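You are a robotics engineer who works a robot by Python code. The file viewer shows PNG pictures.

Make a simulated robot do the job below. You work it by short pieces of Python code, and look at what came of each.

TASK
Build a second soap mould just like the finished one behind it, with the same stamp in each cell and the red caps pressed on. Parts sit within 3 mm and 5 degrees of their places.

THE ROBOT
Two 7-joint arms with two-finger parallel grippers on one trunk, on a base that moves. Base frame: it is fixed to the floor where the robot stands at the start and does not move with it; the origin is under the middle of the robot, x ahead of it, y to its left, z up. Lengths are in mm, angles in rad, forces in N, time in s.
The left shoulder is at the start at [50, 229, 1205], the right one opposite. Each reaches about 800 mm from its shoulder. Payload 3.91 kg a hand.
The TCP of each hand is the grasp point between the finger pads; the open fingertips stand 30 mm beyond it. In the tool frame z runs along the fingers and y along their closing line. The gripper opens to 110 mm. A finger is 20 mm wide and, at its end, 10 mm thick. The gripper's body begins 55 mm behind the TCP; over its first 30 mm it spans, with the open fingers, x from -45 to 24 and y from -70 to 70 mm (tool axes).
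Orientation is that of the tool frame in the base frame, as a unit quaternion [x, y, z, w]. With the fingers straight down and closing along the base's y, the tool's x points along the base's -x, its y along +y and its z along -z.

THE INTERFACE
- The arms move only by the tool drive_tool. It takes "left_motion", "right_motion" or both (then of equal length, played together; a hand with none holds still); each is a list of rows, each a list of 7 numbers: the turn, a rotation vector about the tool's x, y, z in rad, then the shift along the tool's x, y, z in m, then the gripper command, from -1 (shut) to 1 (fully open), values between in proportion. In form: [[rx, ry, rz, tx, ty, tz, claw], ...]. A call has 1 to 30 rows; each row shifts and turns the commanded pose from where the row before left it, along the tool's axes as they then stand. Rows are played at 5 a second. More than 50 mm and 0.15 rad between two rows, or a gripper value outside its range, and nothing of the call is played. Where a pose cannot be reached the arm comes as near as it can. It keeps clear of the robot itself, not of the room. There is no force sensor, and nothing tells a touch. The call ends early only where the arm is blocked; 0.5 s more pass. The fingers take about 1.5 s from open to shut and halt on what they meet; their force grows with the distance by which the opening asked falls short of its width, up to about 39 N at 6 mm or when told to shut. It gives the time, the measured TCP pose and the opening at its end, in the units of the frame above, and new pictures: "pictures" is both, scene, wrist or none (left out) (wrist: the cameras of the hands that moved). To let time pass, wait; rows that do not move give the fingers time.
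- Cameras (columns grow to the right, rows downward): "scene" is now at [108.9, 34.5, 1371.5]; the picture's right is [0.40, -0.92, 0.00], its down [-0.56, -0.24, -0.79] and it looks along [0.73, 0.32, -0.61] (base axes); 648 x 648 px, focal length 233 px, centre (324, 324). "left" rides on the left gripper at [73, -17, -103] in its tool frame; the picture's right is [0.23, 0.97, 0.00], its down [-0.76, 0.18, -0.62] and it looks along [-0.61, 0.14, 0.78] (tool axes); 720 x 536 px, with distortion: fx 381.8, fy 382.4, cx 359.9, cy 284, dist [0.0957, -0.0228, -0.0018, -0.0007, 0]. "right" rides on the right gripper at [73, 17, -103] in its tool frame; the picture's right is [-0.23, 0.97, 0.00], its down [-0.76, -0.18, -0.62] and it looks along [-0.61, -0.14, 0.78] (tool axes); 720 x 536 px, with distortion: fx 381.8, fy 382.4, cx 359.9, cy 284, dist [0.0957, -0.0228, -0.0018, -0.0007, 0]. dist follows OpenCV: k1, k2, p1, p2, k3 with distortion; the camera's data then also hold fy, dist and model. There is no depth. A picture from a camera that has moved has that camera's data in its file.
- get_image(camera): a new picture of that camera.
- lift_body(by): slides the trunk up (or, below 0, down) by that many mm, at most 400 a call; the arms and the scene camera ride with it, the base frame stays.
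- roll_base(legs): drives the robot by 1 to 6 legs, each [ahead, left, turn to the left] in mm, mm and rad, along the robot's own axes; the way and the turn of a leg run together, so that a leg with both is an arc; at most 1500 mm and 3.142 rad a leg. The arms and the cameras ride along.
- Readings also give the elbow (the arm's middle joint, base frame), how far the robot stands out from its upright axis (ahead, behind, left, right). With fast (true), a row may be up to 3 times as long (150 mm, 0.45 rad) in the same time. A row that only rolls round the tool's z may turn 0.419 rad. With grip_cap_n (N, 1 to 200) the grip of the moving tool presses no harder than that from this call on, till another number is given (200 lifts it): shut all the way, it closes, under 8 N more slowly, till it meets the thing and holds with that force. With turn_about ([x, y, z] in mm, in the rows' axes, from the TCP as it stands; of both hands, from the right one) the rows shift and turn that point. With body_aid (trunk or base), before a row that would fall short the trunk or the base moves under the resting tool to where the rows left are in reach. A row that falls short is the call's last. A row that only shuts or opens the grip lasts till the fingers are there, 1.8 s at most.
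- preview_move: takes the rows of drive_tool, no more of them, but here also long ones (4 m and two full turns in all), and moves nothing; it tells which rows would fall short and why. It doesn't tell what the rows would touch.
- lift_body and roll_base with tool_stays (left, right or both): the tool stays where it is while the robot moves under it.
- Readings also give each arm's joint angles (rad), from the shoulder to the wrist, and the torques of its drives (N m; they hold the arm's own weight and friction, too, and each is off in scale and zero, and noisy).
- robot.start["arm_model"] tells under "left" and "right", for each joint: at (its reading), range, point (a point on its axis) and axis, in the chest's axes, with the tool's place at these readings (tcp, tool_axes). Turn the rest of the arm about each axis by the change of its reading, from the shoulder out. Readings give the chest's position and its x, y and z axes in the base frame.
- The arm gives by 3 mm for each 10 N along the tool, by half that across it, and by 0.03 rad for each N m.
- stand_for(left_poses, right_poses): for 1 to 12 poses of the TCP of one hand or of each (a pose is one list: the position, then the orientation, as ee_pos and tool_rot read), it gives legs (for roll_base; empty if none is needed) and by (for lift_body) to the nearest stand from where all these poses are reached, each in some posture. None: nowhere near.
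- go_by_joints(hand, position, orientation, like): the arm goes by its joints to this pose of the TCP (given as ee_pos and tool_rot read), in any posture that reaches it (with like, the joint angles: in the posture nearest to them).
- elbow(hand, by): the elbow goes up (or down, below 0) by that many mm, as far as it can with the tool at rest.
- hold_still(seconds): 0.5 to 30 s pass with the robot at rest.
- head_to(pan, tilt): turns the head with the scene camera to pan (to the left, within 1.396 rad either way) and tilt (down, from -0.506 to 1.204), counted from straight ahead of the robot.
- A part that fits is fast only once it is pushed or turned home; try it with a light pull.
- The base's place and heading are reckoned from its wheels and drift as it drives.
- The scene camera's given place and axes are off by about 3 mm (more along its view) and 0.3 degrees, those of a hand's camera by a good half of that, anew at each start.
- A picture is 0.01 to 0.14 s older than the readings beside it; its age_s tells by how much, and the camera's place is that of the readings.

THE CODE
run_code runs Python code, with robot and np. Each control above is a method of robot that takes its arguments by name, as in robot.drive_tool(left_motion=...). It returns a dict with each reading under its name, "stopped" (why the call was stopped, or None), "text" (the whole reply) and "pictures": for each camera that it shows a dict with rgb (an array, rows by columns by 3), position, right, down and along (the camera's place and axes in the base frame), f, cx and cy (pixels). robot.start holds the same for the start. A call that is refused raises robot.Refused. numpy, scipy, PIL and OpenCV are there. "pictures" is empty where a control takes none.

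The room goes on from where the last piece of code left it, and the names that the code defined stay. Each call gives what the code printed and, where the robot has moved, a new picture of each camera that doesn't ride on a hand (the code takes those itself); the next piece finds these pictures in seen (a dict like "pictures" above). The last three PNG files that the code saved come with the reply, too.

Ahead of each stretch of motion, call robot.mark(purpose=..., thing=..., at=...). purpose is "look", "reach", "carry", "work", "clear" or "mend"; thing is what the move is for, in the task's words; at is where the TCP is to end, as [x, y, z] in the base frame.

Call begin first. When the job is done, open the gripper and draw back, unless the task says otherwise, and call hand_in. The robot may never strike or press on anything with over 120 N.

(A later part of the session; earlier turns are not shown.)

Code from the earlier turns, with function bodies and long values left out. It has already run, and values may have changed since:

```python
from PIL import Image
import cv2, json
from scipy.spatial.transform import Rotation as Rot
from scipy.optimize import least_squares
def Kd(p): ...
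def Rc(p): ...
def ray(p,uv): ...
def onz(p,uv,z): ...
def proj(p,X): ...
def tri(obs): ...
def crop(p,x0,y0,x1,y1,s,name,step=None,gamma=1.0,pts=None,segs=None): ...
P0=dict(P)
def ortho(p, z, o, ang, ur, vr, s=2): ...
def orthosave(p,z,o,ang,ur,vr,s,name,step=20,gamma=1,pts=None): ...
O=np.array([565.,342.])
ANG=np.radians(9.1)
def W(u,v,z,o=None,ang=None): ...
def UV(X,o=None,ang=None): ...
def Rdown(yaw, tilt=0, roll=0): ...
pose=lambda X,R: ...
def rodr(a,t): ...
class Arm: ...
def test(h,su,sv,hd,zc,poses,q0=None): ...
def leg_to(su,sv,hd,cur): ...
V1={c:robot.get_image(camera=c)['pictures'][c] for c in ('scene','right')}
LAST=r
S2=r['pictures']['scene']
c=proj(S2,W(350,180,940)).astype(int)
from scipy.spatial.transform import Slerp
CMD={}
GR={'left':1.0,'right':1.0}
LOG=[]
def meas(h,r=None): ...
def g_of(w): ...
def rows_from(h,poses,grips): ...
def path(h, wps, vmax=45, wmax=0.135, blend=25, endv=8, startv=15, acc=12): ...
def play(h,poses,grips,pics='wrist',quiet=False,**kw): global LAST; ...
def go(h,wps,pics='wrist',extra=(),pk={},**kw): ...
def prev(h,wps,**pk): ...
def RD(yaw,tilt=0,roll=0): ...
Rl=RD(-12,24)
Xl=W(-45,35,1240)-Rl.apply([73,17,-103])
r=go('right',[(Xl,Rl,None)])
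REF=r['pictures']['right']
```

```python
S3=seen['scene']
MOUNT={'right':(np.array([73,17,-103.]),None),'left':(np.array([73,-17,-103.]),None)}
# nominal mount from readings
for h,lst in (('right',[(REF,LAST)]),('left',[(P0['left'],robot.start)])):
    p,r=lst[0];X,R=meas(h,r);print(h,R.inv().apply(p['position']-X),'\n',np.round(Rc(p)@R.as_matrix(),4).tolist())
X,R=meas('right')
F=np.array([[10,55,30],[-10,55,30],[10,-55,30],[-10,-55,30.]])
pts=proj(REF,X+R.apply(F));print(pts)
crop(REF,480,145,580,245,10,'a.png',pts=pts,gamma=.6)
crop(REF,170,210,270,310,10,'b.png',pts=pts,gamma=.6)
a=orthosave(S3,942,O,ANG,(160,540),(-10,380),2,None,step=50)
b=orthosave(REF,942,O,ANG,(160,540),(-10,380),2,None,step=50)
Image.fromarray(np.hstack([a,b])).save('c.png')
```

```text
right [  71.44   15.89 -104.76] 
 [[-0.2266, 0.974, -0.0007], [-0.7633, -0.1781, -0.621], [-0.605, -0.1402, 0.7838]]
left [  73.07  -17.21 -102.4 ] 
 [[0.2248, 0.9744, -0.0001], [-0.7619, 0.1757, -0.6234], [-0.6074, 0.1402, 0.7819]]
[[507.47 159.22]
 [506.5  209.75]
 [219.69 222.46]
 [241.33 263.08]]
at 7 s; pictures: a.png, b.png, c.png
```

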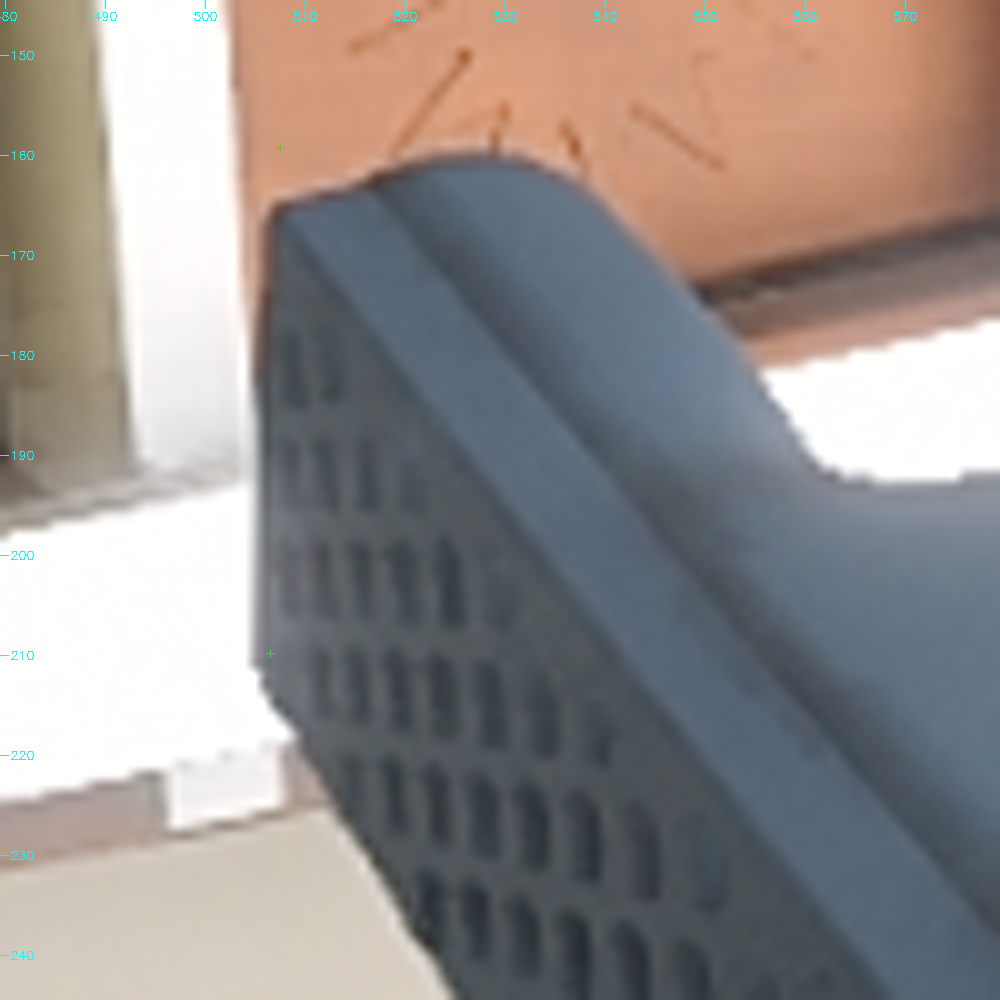

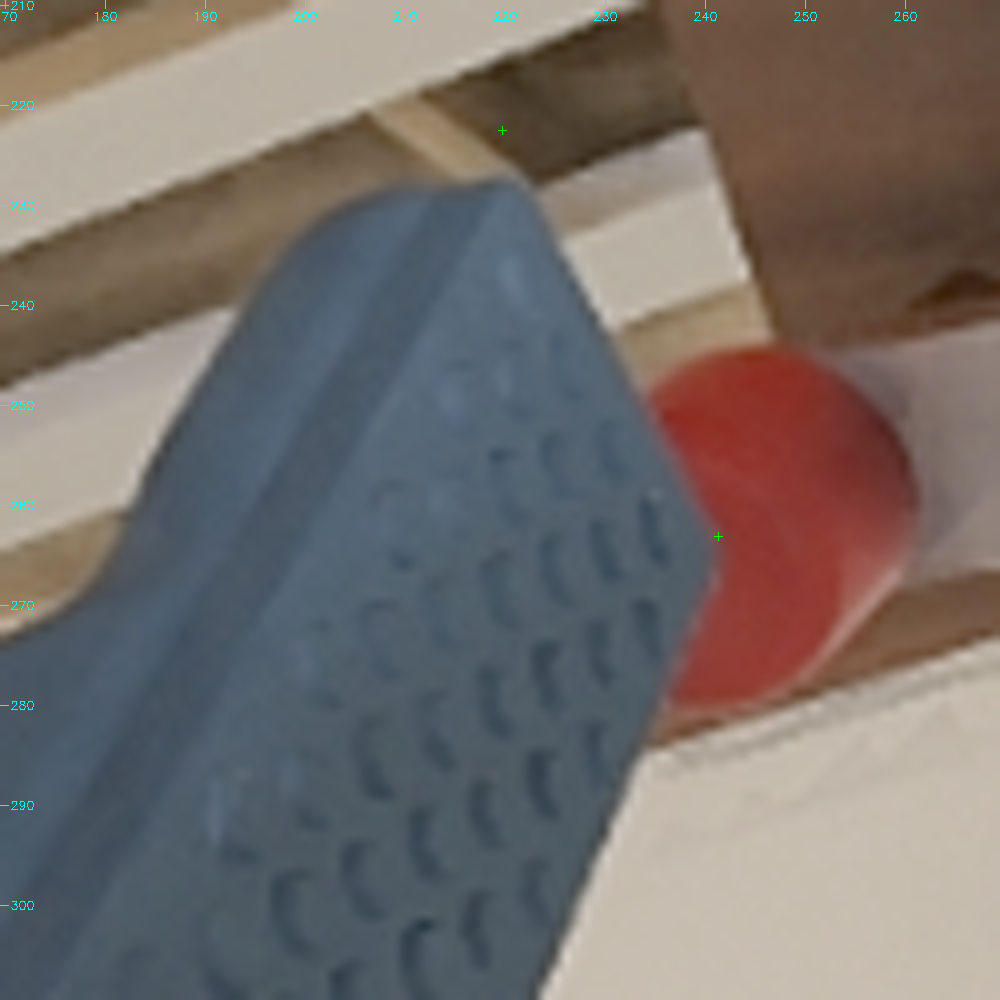

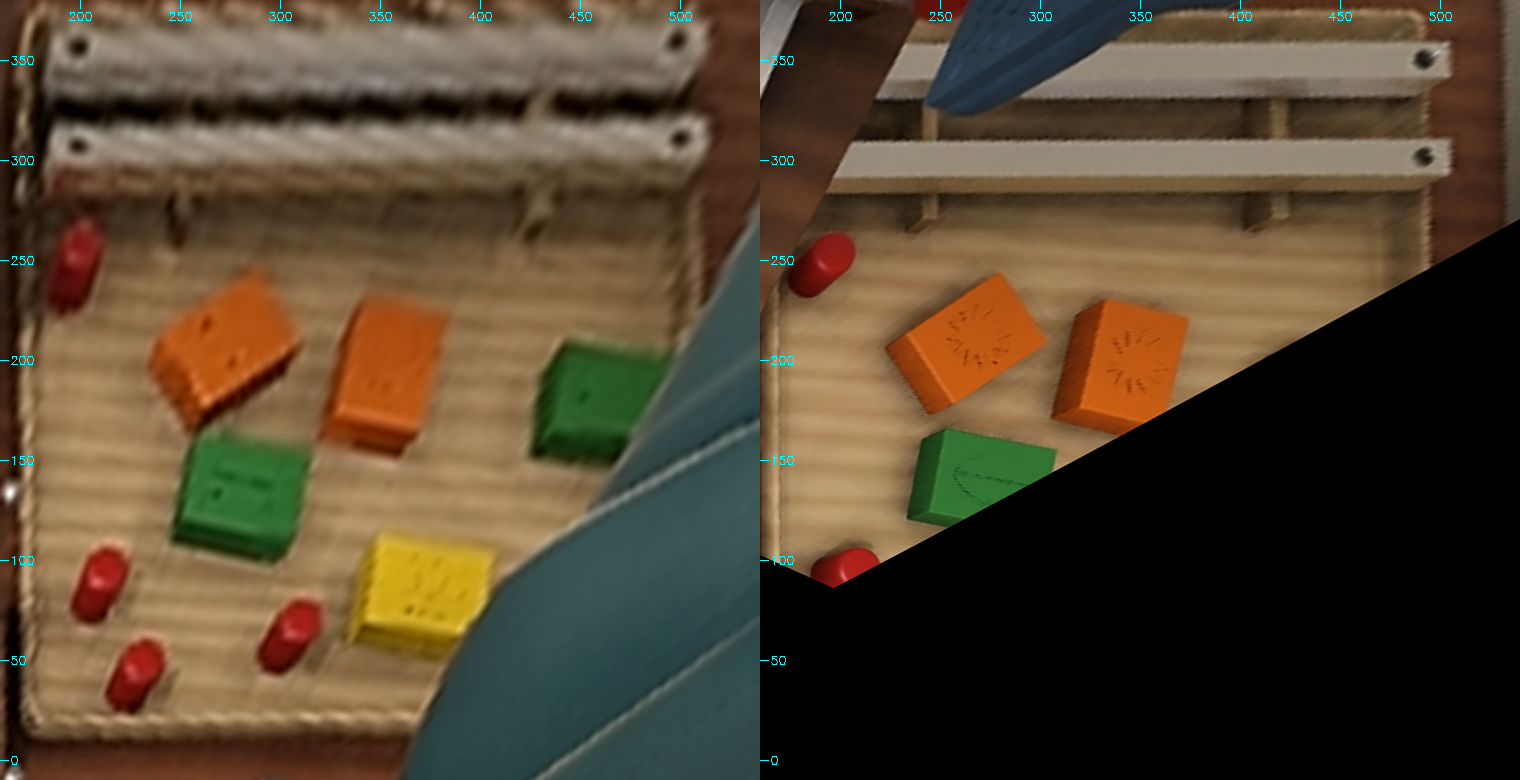

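```python
for i in range(3):
    r=robot.get_image(camera='right');p=r['pictures']['right'];print(p['position'],np.round(p['along'],4).tolist(),[k for k in r.keys()],r.get('right_ee_pos'))
print(REF['position'],LAST['right_ee_pos'],CMD['right'][0],CMD['right'][0]+CMD['right'][1].apply([73,17,-103]))
al=np.array([-0.607,-0.1413,0.782]);al/=np.linalg.norm(al);rt=np.array([-0.2267,0.974,0]);rt-=al*(rt@al);rt/=np.linalg.norm(rt)
MR={'right':np.array([rt,np.cross(al,rt),al])}
al2=al*[1,-1,1];rt2=rt*[-1,1,1];MR['left']=np.array([rt2,np.cross(al2,rt2),al2])
MT={'right':np.array([73,17,-103.]),'left':np.array([73,-17,-103.])}
def camat(h,X,R,like=None):
    p=dict(like or REF);M=MR[h]@R.as_matrix().T;p.update(position=X+R.apply(MT[h]),right=M[0],down=M[1],along=M[2]);return p
def box(u,v,z,a,l,w):
    c,s=np.cos(np.radians(a)),np.sin(np.radians(a))
    return np.array([W(u+x*c-y*s,v+x*s+y*c,z) for x,y in [(-l/2,-w/2),(l/2,-w/2),(l/2,w/2),(-l/2,w/2),(-l/2,-w/2)]])
ST0={'oA':(270,210,33),'oB':(345,197,80),'gA':(280,140,-10),'gB':(470,185,-8),'yA':(373,87,-8),'yB':(465,90,-28)}
Xv,Rv=W(362,98,1085),RD(-8,8)
pc=camat('right',Xv,Rv)
crop(REF,0,0,720,400,2,'a.png',segs=[proj(pc,box(u,v,943,a,57,42)) for u,v,a in ST0.values()])
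prev('right',[(W(180,100,1150),RD(-10,15),None),(Xv,Rv,None)])
```

```text
[ 592.2  392.  1241.5] [0.8623, -0.1854, -0.4712] ['stopped', 'text', 'taken', 'pictures'] None
[ 592.2  392.  1241.5] [0.8623, -0.1854, -0.4712] ['stopped', 'text', 'taken', 'pictures'] None
[ 592.2  392.  1241.5] [0.8623, -0.1854, -0.4712] ['stopped', 'text', 'taken', 'pictures'] None
[ 592.2  392.  1241.5] [699.0, 370.5, 1174.7] [ 700.03  369.5  1175.6 ] [ 592.44  391.97 1240.  ]
11 every row is in reach
at 7 s; pictures: scene, a.png
```

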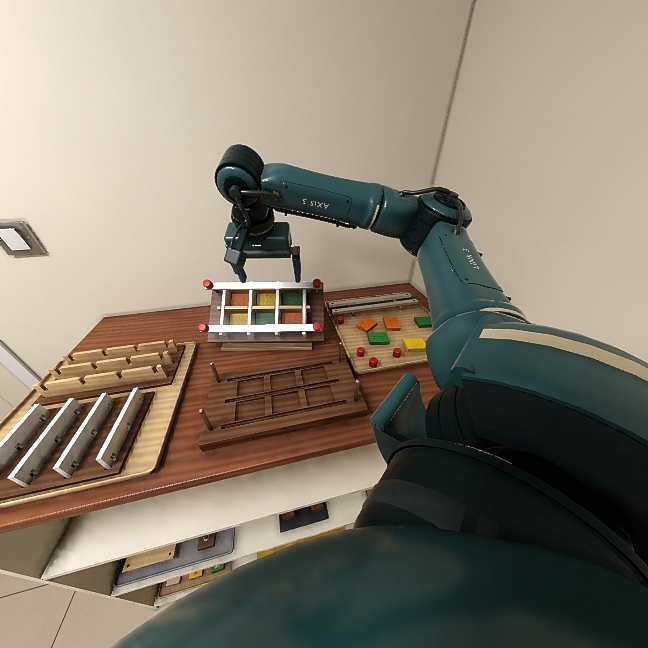

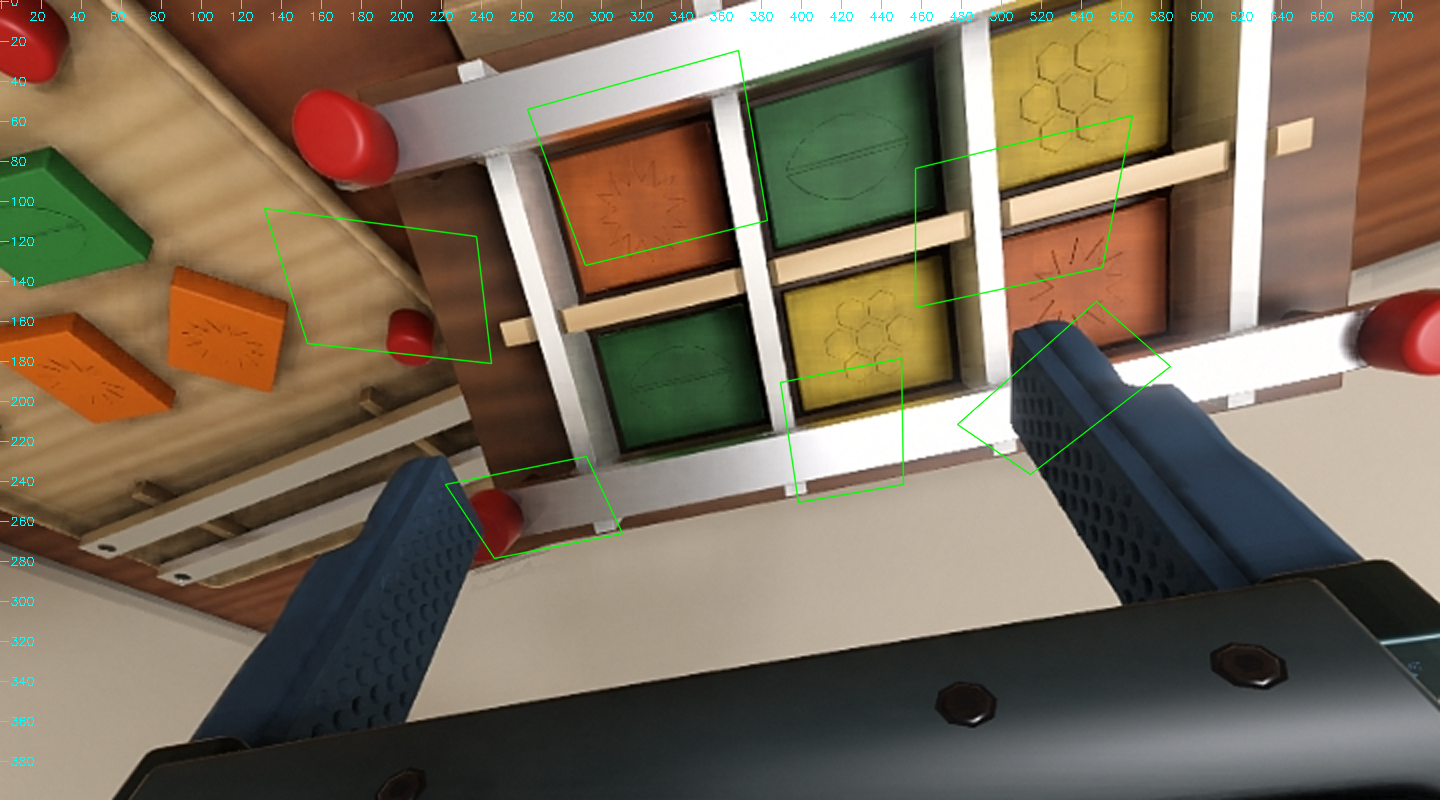

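```python
VIEWS=[]
def keep(name,h='right'):
    p=dict(LAST['pictures'][h]);p.update(name=name,h=h,cmd=CMD[h],meas=meas(h),w=LAST[h+'_width'],q=LAST[h+'_joint angles']);VIEWS.append(p);return p
REF=keep('ref')
Xv,Rv=W(358,105,1100),RD(-8,9)
robot.mark(purpose='reach',thing='yellow stamp',at=W(373,87,960).tolist())
r=go('right',[(W(180,100,1155),RD(-10,16),None),(Xv,Rv,None)])
T1=keep('tray1');print(T1['position']-camat('right',*CMD['right'])['position'])
crop(T1,0,0,720,400,2,'a.png')
orthosave(T1,942,O,ANG,(160,540),(20,380),3,'b.png',step=20);
```

```text
t=10.1 rows=11 uvz [ 357.42  104.49 1103.1 ] err uvz [-0.58 -0.51  3.1 ] rot err deg [ 0.26 -0.4   0.07] w 110.0 q [ 1.92  1.94 -1.52  1.76 -1.71  1.81 -2.59] elbow [ 455. -186. 1179.] chest z 1209.1
[ 1.63 -0.12  3.39]
at 10 s; pictures: scene, a.png, b.png
```

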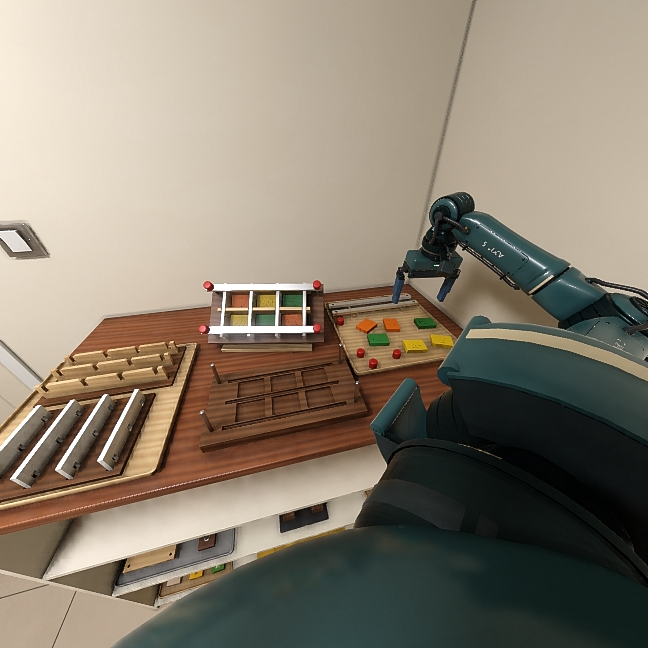

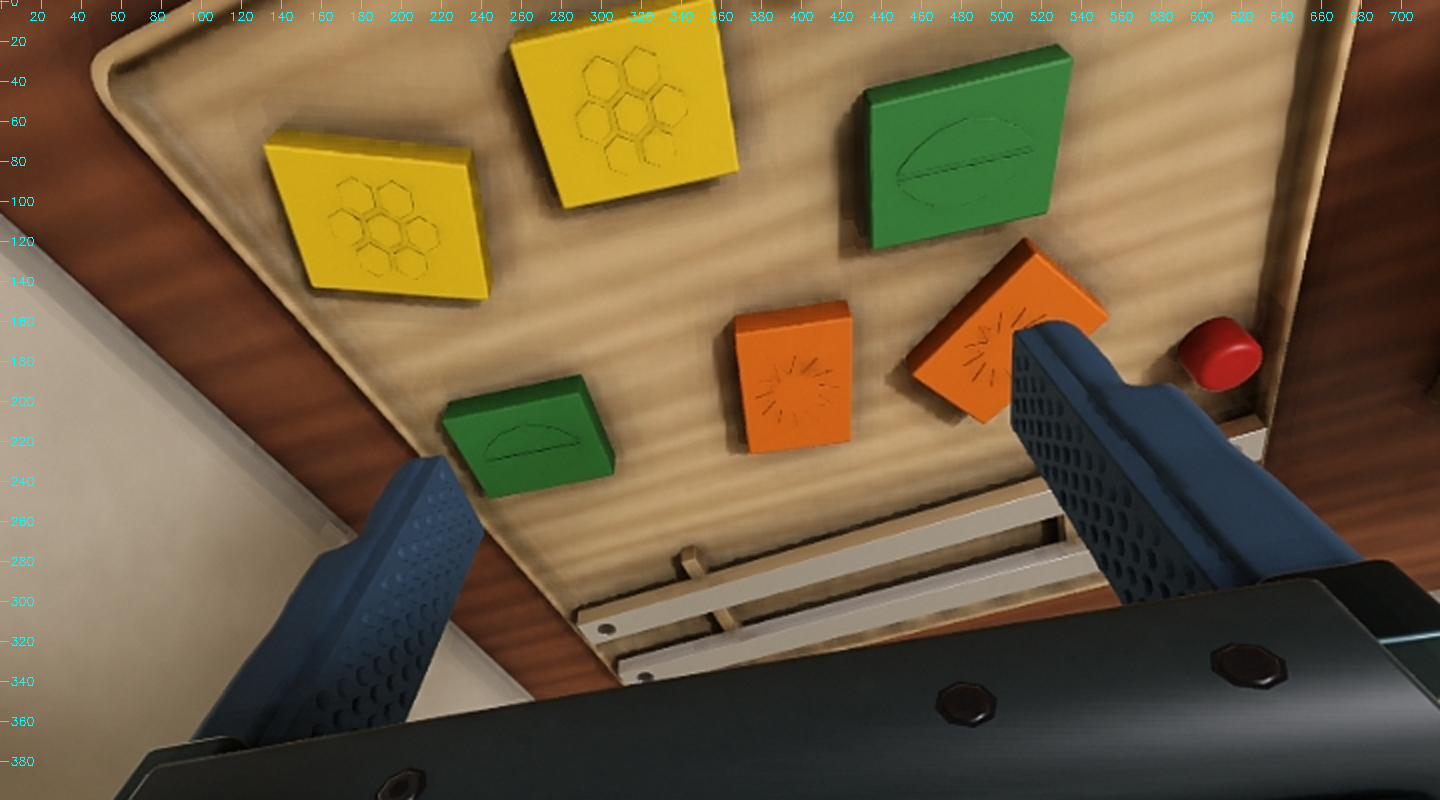

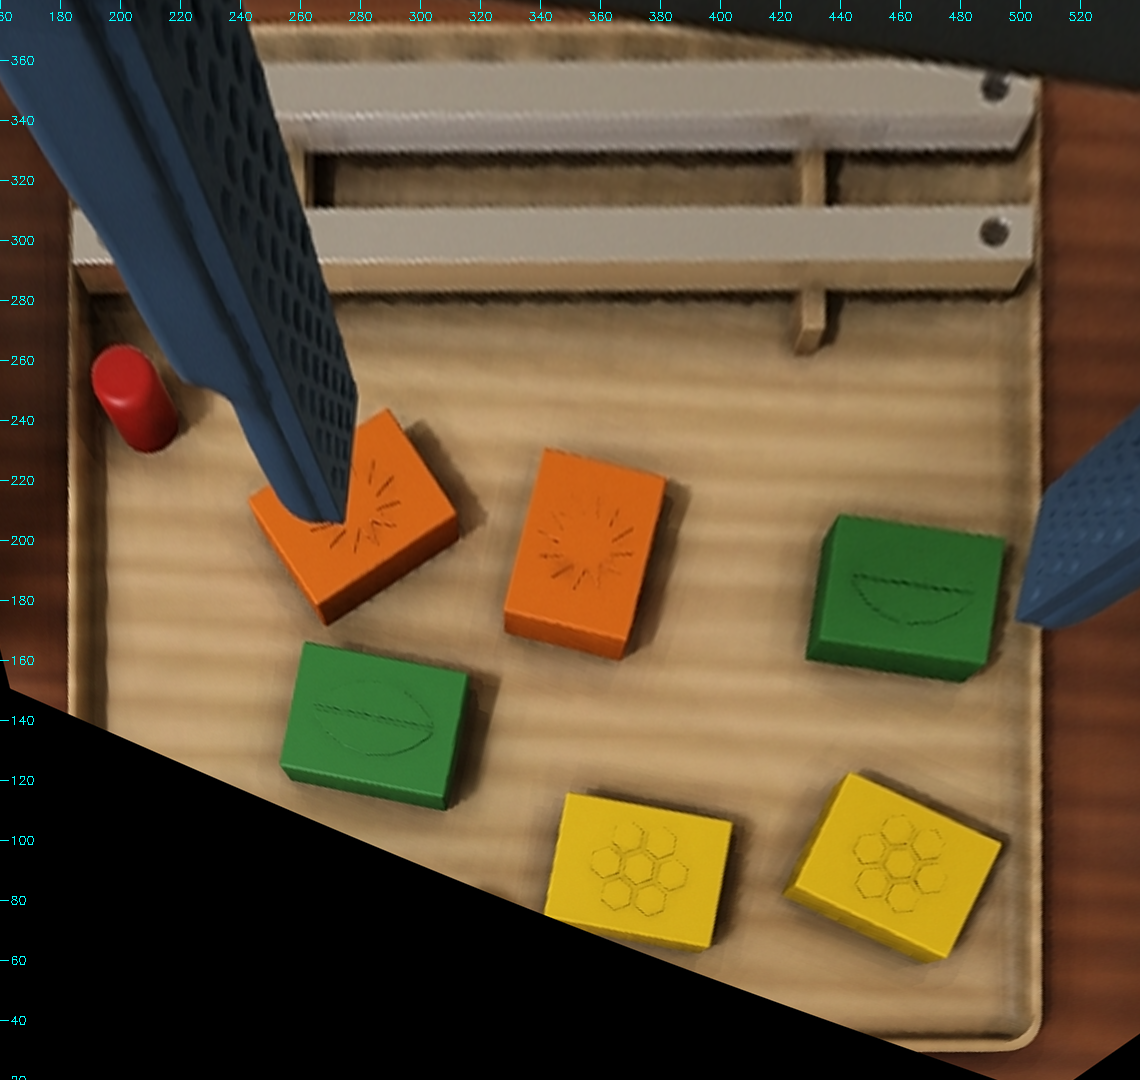

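```python
from scipy.ndimage import map_coordinates, gaussian_filter1d
def regrab(name,h='right'):
    p=dict(robot.get_image(camera=h)['pictures'][h]);p.update(name=name,h=h,cmd=CMD[h],meas=meas(h),w=LAST[h+'_width'],q=LAST[h+'_joint angles']);return p
p=regrab('tray1b');print(p['position']-T1['position'],np.abs(p['rgb'].astype(int)-T1['rgb']).mean(),cv2.phaseCorrelate(p['rgb'][:200,:,0].astype(float),T1['rgb'][:200,:,0].astype(float)))
def pj(o,M,K,d,X):
    c=(X-o)@M.T;z=np.maximum(c[...,2],1e-3);x=c[...,0]/z;y=c[...,1]/z;r2=np.minimum(x*x+y*y,3);k=1+d[0]*r2+d[1]*r2*r2
    return np.stack([K[0,0]*(x*k+2*d[2]*x*y+d[3]*(r2+2*x*x))+K[0,2],K[1,1]*(y*k+d[2]*(r2+2*y*y)+2*d[3]*x*y)+K[1,2]],-1)
def gmask(p):
    m=np.zeros(p['rgb'].shape[:2],np.uint8)
    if 'h' not in p: return m
    h=p['h'];K,d=Kd(p);w=p['w']/2
    for sg in (1,-1):
        for (z0,z1,t) in ((-2,30.5,11),(-55,6,19)):
            B=np.array([[x,sg*y,z] for x in(-10.5,10.5) for y in (w-.5,w+t) for z in (z0,z1)])
            cv2.fillConvexPoly(m,cv2.convexHull(pj(MT[h],MR[h],K,d,B).astype(np.int32)),1)
    poly=np.array([[0,400],[50,372],[110,366],[360,328],[620,287],[690,276],[720,276],[720,536],[0,536]])
    if h=='left': poly[:,0]=720-poly[:,0]
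    cv2.fillPoly(m,[poly],1)
    return cv2.dilate(m,np.ones((7,7),np.uint8))
HE={'right':np.zeros(6),'left':np.zeros(6)}   # true camera in the tool frame: shift (mm), turn (deg)
def toolpose(p):
    # tool pose of a hand view: mean of the two independent readings
    if 'tp' not in p:
        h=p['h'];Rm=Rot.from_matrix(Rc(p).T@MR[h]);X,R=p['meas']
        Rm=Rm*Rot.from_rotvec(0.5*(Rm.inv()*R).as_rotvec())
        p['tp']=((p['position']-Rm.apply(MT[h])+X)/2,Rm)
    return p['tp']
def campose(p,dv=None,he=None):
    dv=p.get('dv',np.zeros(6)) if dv is None else dv
    if 'h' not in p:
        return p['position']+dv[:3],Rc(p)@rv2m(dv[3:]).T
    h=p['h'];he=HE[h] if he is None else he;X,R=toolpose(p);R=rv2m(dv[3:])@R.as_matrix();X=X+dv[:3]
    return X+R@(MT[h]+he[:3]),MR[h]@rv2m(he[3:]).T@R.T
def rv2m(deg): return cv2.Rodrigues(np.radians(np.array(deg,float)))[0]
def fixed(p):
    o,M=campose(p);q=dict(p);q.update(position=o,right=M[0],down=M[1],along=M[2]);return q
def find_edges(p,o,M,A,B,rng=4,stepx=4,pol=0,mask=None,thr=3,trim=0.06):
    K,d=Kd(p);ab=pj(o,M,K,d,np.array([A,B]));Lp=np.linalg.norm(ab[1]-ab[0])
    if min((A-o)@M[2],(B-o)@M[2])<10: return None
    n=int(np.clip(Lp/stepx,2,60));t=np.linspace(trim,1-trim,n);X=A+t[:,None]*(B-A)
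    uv=pj(o,M,K,d,X);tg=pj(o,M,K,d,X+1e-3*(B-A))-uv;tg/=np.linalg.norm(tg,axis=1)[:,None];nr=np.c_[-tg[:,1],tg[:,0]]
    H,Wd=p['rgb'].shape[:2];ok=(uv[:,0]>rng+3)&(uv[:,0]<Wd-rng-4)&(uv[:,1]>rng+3)&(uv[:,1]<H-rng-4)
    if 'mask' not in p: p['mask']=gmask(p)
    mk=p['mask'] if mask is None else p['mask']|mask
    ok[ok]&=mk[uv[ok,1].astype(int),uv[ok,0].astype(int)]==0
    if not ok.any(): return None
    t,uv,tg,nr=t[ok],uv[ok],tg[ok],nr[ok]
    s=np.arange(-rng-2,rng+2.01,0.25);a=np.arange(-2,2.1,1)
    G=uv[:,None,None]+s[None,:,None,None]*nr[:,None,None]+a[None,None,:,None]*tg[:,None,None]
    if 'fl' not in p: p['fl']=p['rgb'].astype(np.float32)
    pr=np.stack([map_coordinates(p['fl'][...,c],[G[...,1],G[...,0]],order=1,mode='nearest').mean(-1) for c in range(3)],-1)
    g=gaussian_filter1d(pr,2.0,axis=1,order=1)*4
    g=np.linalg.norm(g,axis=-1)/1.732 if pol==0 else pol*g.mean(-1)
    sc=g*np.exp(-0.5*(s/(rng*0.9))**2);pk=np.zeros_like(g,bool);pk[:,1:-1]=(g[:,1:-1]>=g[:,:-2])&(g[:,1:-1]>g[:,2:]);sc[~pk]=-1;sc[:,np.abs(s)>rng]=-1
    i=np.clip(sc.argmax(1),1,len(s)-2);k=np.arange(len(i));y0,y1,y2=g[k,i-1],g[k,i],g[k,i+1]
    off=s[i]+0.25*0.5*(y0-y2)/np.minimum(y0-2*y1+y2,-1e-9);ok=(sc[k,i]>0)&(y1>thr)
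    if not ok.any(): return None
    return t[ok],(uv+off[:,None]*nr)[ok],nr[ok]
def fit(views,segf,par,sig,rngs=(6,3,2),sv=(0.5,0.08),fit_he=(),she=(1.7,0.17),pxs=1.0,verbose=True,thr=3,extra=None,store=True):
    # par: dict of start values; sig: dict of prior sigmas for the free ones; segf(par,view,cam origin)->dict name:(A,B,pol)
    names=list(sig);par=dict(par);p0=np.array([par[k] for k in names],float);sg=np.array([sig[k] for k in names],float);n=len(names);nv=len(views)
    x=np.r_[p0,np.concatenate([v.get('dv',np.zeros(6)) for v in views]),np.concatenate([HE[h] for h in fit_he]+[np.zeros(0)])]
    xp=np.r_[p0,np.zeros(6*nv+6*len(fit_he))]
    xs=np.r_[sg,np.concatenate([np.repeat(v.get('sv',sv),3) for v in views]),np.tile(np.repeat(she,3),len(fit_he))]
    def unp(x):
        q=dict(par);q.update(zip(names,x[:n]));he=dict(HE)
        for j,h in enumerate(fit_he): he[h]=x[n+6*nv+6*j:n+6*nv+6*j+6]
        return q,[campose(v,x[n+6*i:n+6*i+6],he.get(v.get('h'))) for i,v in enumerate(views)],he
    for rg in rngs:
        q,cams,he=unp(x);obs=[]
        for v,(o,M) in zip(views,cams):
            keys=[];ts=[];uvs=[];nrs=[];idx=[]
            for k,sgm in segf(q,v,o).items():
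                e=find_edges(v,o,M,sgm[0],sgm[1],rg,pol=sgm[2] if len(sgm)>2 else 0,mask=v.get('xmask'),thr=thr)
                if e: idx+= [len(keys)]*len(e[0]);keys.append(k);ts.append(e[0]);uvs.append(e[1]);nrs.append(e[2])
            obs.append((keys,np.array(idx),np.concatenate(ts),np.concatenate(uvs),np.concatenate(nrs),o.copy()) if keys else None)
        def res(x,split=False):
            q,cams,he=unp(x);out=[]
            for v,(o,M),ob in zip(views,cams,obs):
                if ob is None: out.append(np.zeros(0));continue
                keys,idx,t,uv,nr,o0=ob;sgs=segf(q,v,o0);A=np.array([sgs[k][0] for k in keys])[idx];B=np.array([sgs[k][1] for k in keys])[idx]
                out.append(((pj(o,M,*Kd(v),A+t[:,None]*(B-A))-uv)*nr).sum(1))
            if split: return out
            e=np.concatenate(out);e=np.sign(e)*np.sqrt(np.log1p((e/0.6)**2))*0.6/pxs
            return np.r_[e,(x-xp)/xs,extra(q,he) if extra else []]
        sol=least_squares(res,x,x_scale=xs,max_nfev=25);x=sol.x
    q,cams,he=unp(x);sd=np.sqrt(np.diag(np.linalg.inv(sol.jac.T@sol.jac)));rs=res(x,True)
    if store:
        for i,v in enumerate(views): v['dv']=x[n+6*i:n+6*i+6];v['obs']=obs[i];v['res']=rs[i]
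        HE.update(he)
    if verbose:
        print(' '.join(f'{k}={q[k]:.2f}±{s:.2f}' for k,s in zip(names,sd)))
        for i,v in enumerate(views): print('  ',v.get('name'),len(rs[i]),'med %.2f'%(np.median(np.abs(rs[i])) if len(rs[i]) else 0),'dv',x[n+6*i:n+6*i+6])
        for j,h in enumerate(fit_he): print('  HE',h,he[h],'±',sd[n+6*nv+6*j:n+6*nv+6*j+6])
    return q
def show(v,segf,q,name,box_=(0,0,720,400),s=2,gamma=.8):
    f=fixed(v);sg=segf(q,v,f['position']);K,d=Kd(v);M=Rc(f)
    x0,y0,x1,y1=box_;im=(255*(v['rgb'][y0:y1,x0:x1]/255.)**gamma).astype(np.uint8);im=cv2.resize(im,None,fx=s,fy=s,interpolation=cv2.INTER_CUBIC).copy()
    for e in sg.values():
        n=int(np.clip(np.linalg.norm(e[1]-e[0])/2,3,150));X=e[0]+np.linspace(0,1,n)[:,None]*(e[1]-e[0]);X=X[(X-f['position'])@M[2]>10]
        for a in pj(f['position'],M,K,d,X):
            if x0<=a[0]<x1 and y0<=a[1]<y1: cv2.circle(im,(int((a[0]-x0+.5)*s*16-8),int((a[1]-y0+.5)*s*16-8)),14,(0,255,255),-1,cv2.LINE_AA,4)
    Image.fromarray(im).save(name)
def boxsegs(out,nm,C,zb,o,sides=True):
    # C: 4 top corners (counter-clockwise from above), zb: bottom height
    cen=C.mean(0)
    for i in range(4):
        A,B=C[i],C[(i+1)%4];out[nm+'t%d'%i]=(A,B);nrm=(A+B)/2-cen;nrm/=np.linalg.norm(nrm)
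        vw=o-(A+B)/2
        if sides and nrm@vw/np.linalg.norm(vw)>0.15: out[nm+'b%d'%i]=(np.r_[A[:2],zb],np.r_[B[:2],zb])
def stampsegs(q,v,o):
    out={}
    for k in v.get('stamps',[]): boxsegs(out,k,box(q[k+'u'],q[k+'v'],q['szt'],q[k+'a'],q['sl'],q['sw'])[:4],q['szt']-q['sh'],o)
    return out
Q={'sl':56,'sw':42,'szt':942,'sh':14}
for k,(u,v,a) in {'oA':(278,210,34),'oB':(355,198,78),'gA':(285,141,-10),'gB':(463,183,-8),'yA':(372,90,-9),'yB':(459,91,-25)}.items(): Q.update({k+'u':u,k+'v':v,k+'a':a})
T1['stamps']=list(ST0);REF['stamps']=['oA','oB','gA']
sig={k:(5 if k not in('sl','sw','sh') else 3) for k in Q}
Q=fit([T1,REF],stampsegs,Q,sig)
show(T1,stampsegs,Q,'a.png',(100,0,600,280),3);show(REF,stampsegs,Q,'b.png',(0,50,200,230),6)
```

```text
[0. 0. 0.] 6.684960613598673 ((-0.0006001759763307746, 0.0012454982803689063), 0.998662913924742)
sl=55.71±0.20 sw=42.04±0.17 szt=943.71±0.81 sh=12.40±0.18 oAu=276.74±0.51 oAv=208.34±0.68 oAa=33.43±0.41 oBu=354.01±0.58 oBv=195.89±0.64 oBa=76.15±0.44 gAu=284.00±0.49 gAv=137.88±0.52 gAa=-11.15±0.25 gBu=461.96±0.84 gBv=181.16±0.65 gBa=-8.50±0.43 yAu=371.57±0.59 yAv=88.30±0.46 yAa=-10.43±0.28 yBu=457.43±0.81 yBv=89.94±0.48 yBa=-25.63±0.26
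   tray1 545 med 0.11 dv [-0.26 -0.15 -0.02  0.04  0.03 -0.01]
   ref 94 med 0.36 dv [ 0.38  0.11  0.    0.03 -0.03  0.08]
at 10 s; pictures: a.png, b.png
```

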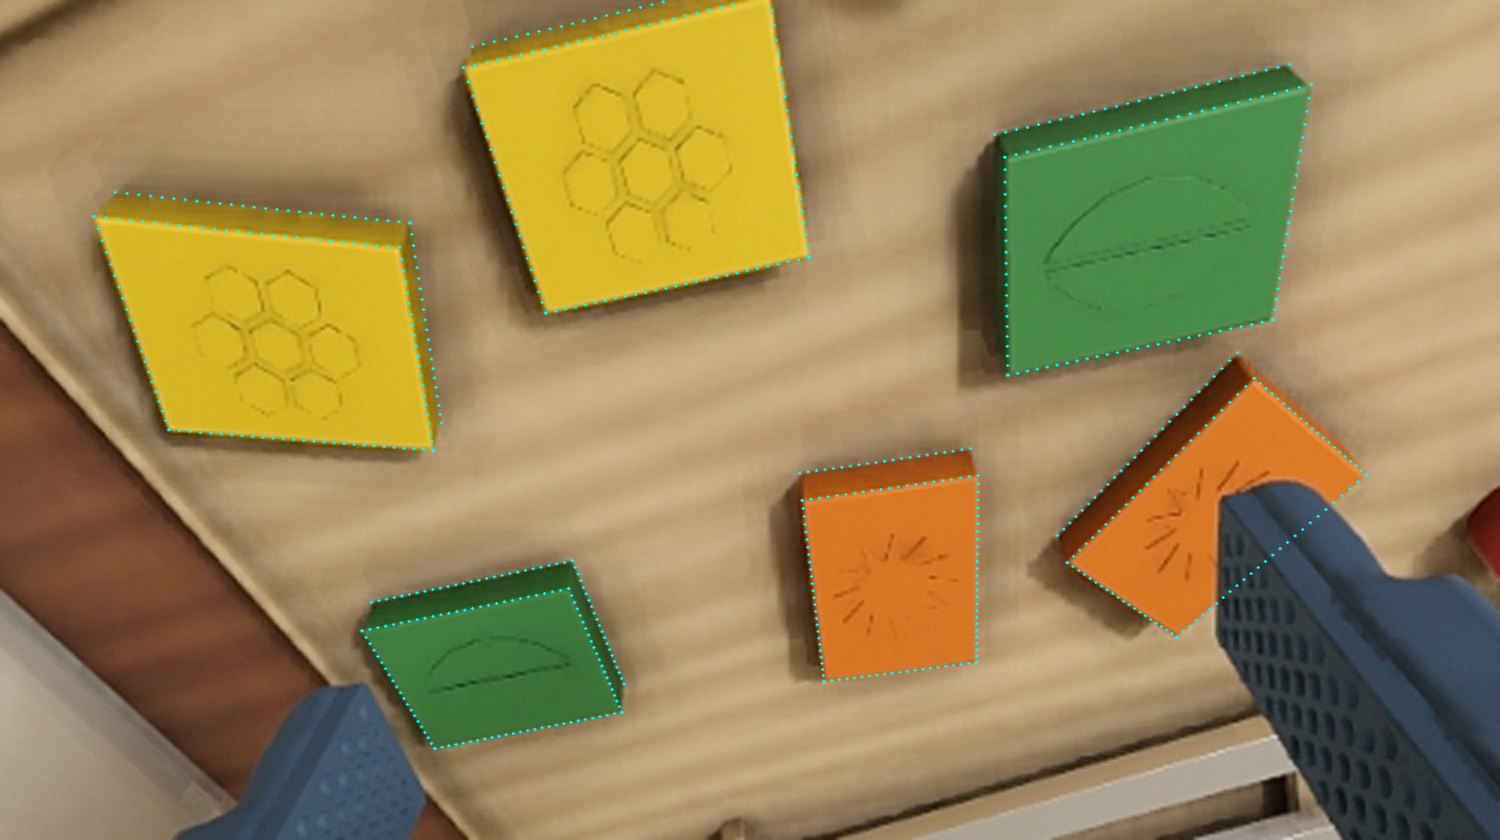

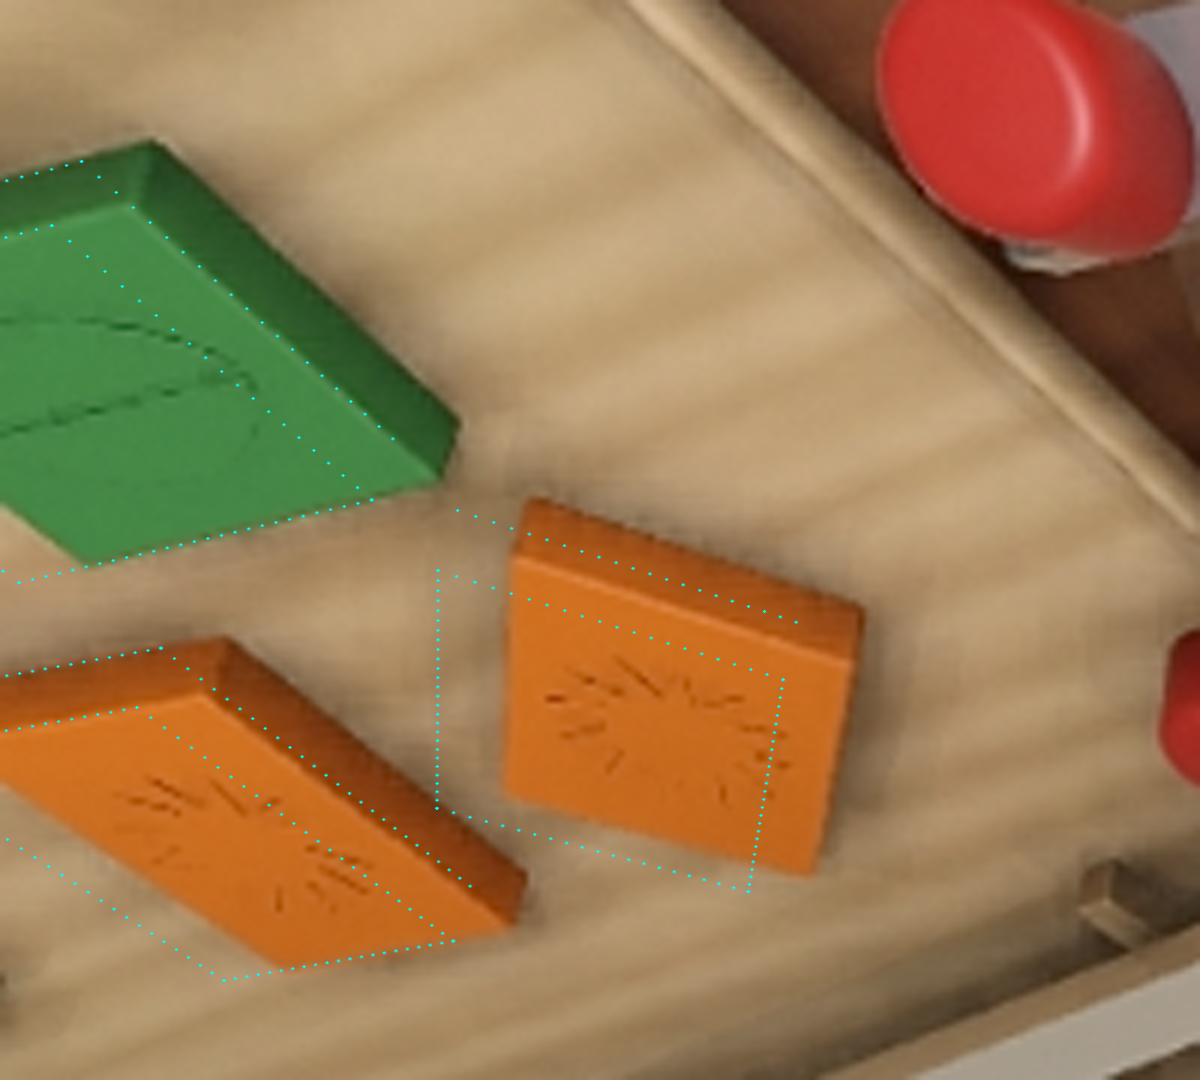

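```python
for v in (T1,REF): v['dv']=np.zeros(6)
print(UV(tri([(fixed(T1),(534.6,28.8)),(fixed(REF),(22,84))])[0]),UV(tri([(fixed(T1),(521.5,106)),(fixed(REF),(73,130))])[0]),UV(tri([(fixed(T1),(491.5,211)),(fixed(REF),(83.5,182))])[0]))
def relevel(Q,keys,p,z0,z1):
    o=UV(campose(p)[0]);f=(z1-o[2])/(z0-o[2])
    for k in keys: Q[k+'u']=o[0]+(Q[k+'u']-o[0])*f;Q[k+'v']=o[1]+(Q[k+'v']-o[1])*f
    return f
z1=UV(tri([(fixed(T1),(521.5,106)),(fixed(REF),(73,130))])[0])[2]
f=relevel(Q,ST0,T1,Q['szt'],z1);Q['szt']=z1;Q['sl']*=f;Q['sw']*=f;Q['sh']*=f
Q=fit([T1,REF],stampsegs,Q,sig,rngs=(4,3,2))
show(REF,stampsegs,Q,'b.png',(0,50,200,230),6)
```

```text
[250.86 127.   934.28] [259.59 169.07 934.32] [290.59 210.41 961.  ]
sl=57.74±0.18 sw=43.60±0.15 szt=934.78±0.76 sh=12.86±0.15 oAu=274.59±0.49 oAv=215.35±0.63 oAa=33.47±0.34 oBu=354.73±0.58 oBv=202.52±0.62 oBa=76.19±0.38 gAu=282.37±0.49 gAv=142.30±0.51 gAa=-11.12±0.23 gBu=466.67±0.82 gBv=187.31±0.63 gBa=-8.47±0.43 yAu=373.05±0.59 yAv=90.99±0.45 yAa=-10.38±0.28 yBu=462.03±0.79 yBv=92.75±0.48 yBa=-25.60±0.26
   tray1 545 med 0.11 dv [-0.14 -0.05  0.11  0.04  0.01  0.03]
   ref 191 med 0.12 dv [ 0.14  0.04 -0.11  0.05 -0.02 -0.  ]
at 10 s; pictures: b.png
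```

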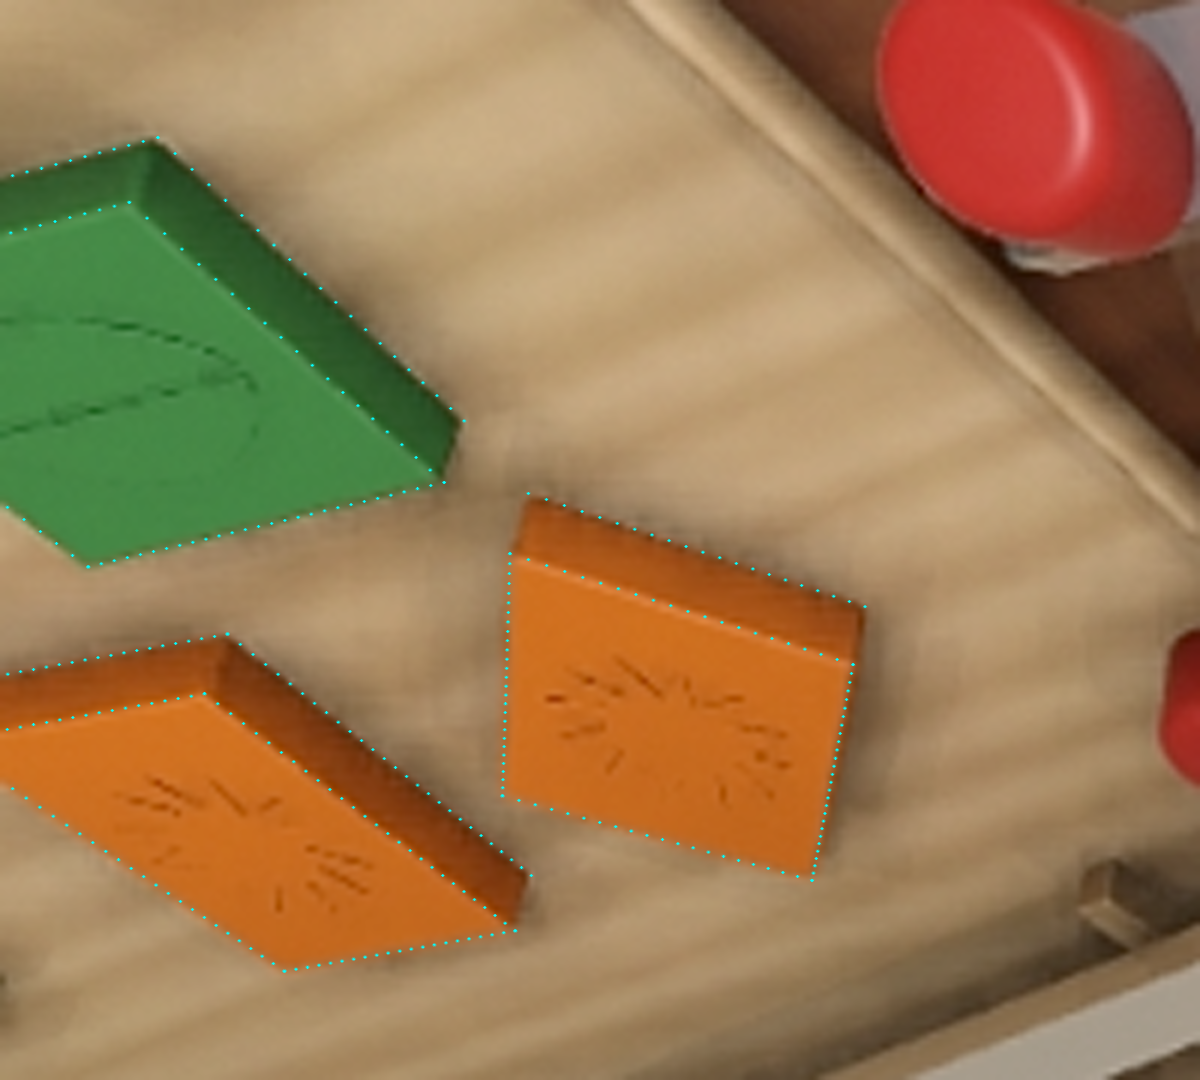

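```python
def mkview(p,name,h,r):
    p=dict(p);p.update(name=name,h=h,meas=meas(h,r),w=r[h+'_width']);return p
L0=mkview(P0['left'],'L0','left',robot.start);R0=mkview(P0['right'],'R0','right',robot.start)
R1=dict(V1['right']);R1.update(name='R1',h='right',meas=(np.array([355.9,596.7,1173.8]),Rot.from_quat([-0.383,0.924,0,-0.001])),w=110.)
def BW(q,a,b,z,sfx=''):
    c,s=np.cos(np.radians(q['ba'+sfx])),np.sin(np.radians(q['ba'+sfx]))
    return W(q['bu'+sfx]+a*c-b*s,q['bv'+sfx]+a*s+b*c,q['bz']+z)
def hole(out,nm,q,a,b,l,w,dep,o,sfx,floor=True):
    C=np.array([BW(q,a+x*l/2,b+y*w/2,0,sfx) for x,y in[(-1,-1),(1,-1),(1,1),(-1,1)]]);cen=C.mean(0)
    for i in range(4):
        A,B=C[i],C[(i+1)%4];out[nm+'t%d'%i]=(A,B);n=cen-(A+B)/2;dist=2*np.linalg.norm(n);n/=np.linalg.norm(n);vw=o-(A+B)/2
        hz=(n@vw)/vw[2]*dep
        if floor and 1.5<hz<dist-1.5: out[nm+'b%d'%i]=(A-[0,0,dep],B-[0,0,dep])
def basesegs(q,v,o):
    out={};sfx=v.get('base')
    if sfx is None: return out
    for j in v.get('grooves',(-1,0,1)): hole(out,'g%d'%j,q,0,j*q['gp'],q['gl'],q['gw'],q['gd'],o,sfx)
    for i in(-1,0,1):
        for j in(-1,1):
            if (i,j) not in v.get('full',()): hole(out,'p%d%d'%(i,j),q,i*q['pu'],j*q['gp']/2,q['pl'],q['pw'],q['pd'],o,sfx)
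    boxsegs(out,'B',np.array([BW(q,x*q['bl']/2,y*q['bw']/2,0,sfx) for x,y in[(-1,-1),(1,-1),(1,1),(-1,1)]]),q['bz']-q['bh'],o)
    return out
def allsegs(q,v,o):
    out={}
    for f in SEGF: out.update(f(q,v,o))
    return out
SEGF=[stampsegs,basesegs]
FC={'right':np.array([(506.5,165),(504.9,212),(221.3,227.3),(241.8,265.3)])}
def fingerres(q,he):
    out=[]
    for h,uv in FC.items():
        F=np.array([[q['fx'],55,30],[-q['fx'],55,30],[q['fx'],-55,30],[-q['fx'],-55,30.]])
        out+=list(((pj(MT[h]+he[h][:3],MR[h]@rv2m(he[h][3:]).T,*Kd(REF),F)-uv)/0.7).ravel())
    return out
crop(L0,165,145,265,245,7,'a.png',gamma=.6);crop(L0,460,210,560,310,7,'b.png',gamma=.6)
a=orthosave(R1,940,O,ANG,(-190,190),(-110,110),4,'c.png',gamma=.6)
```

```text
at 10 s; pictures: a.png, b.png, c.png
```

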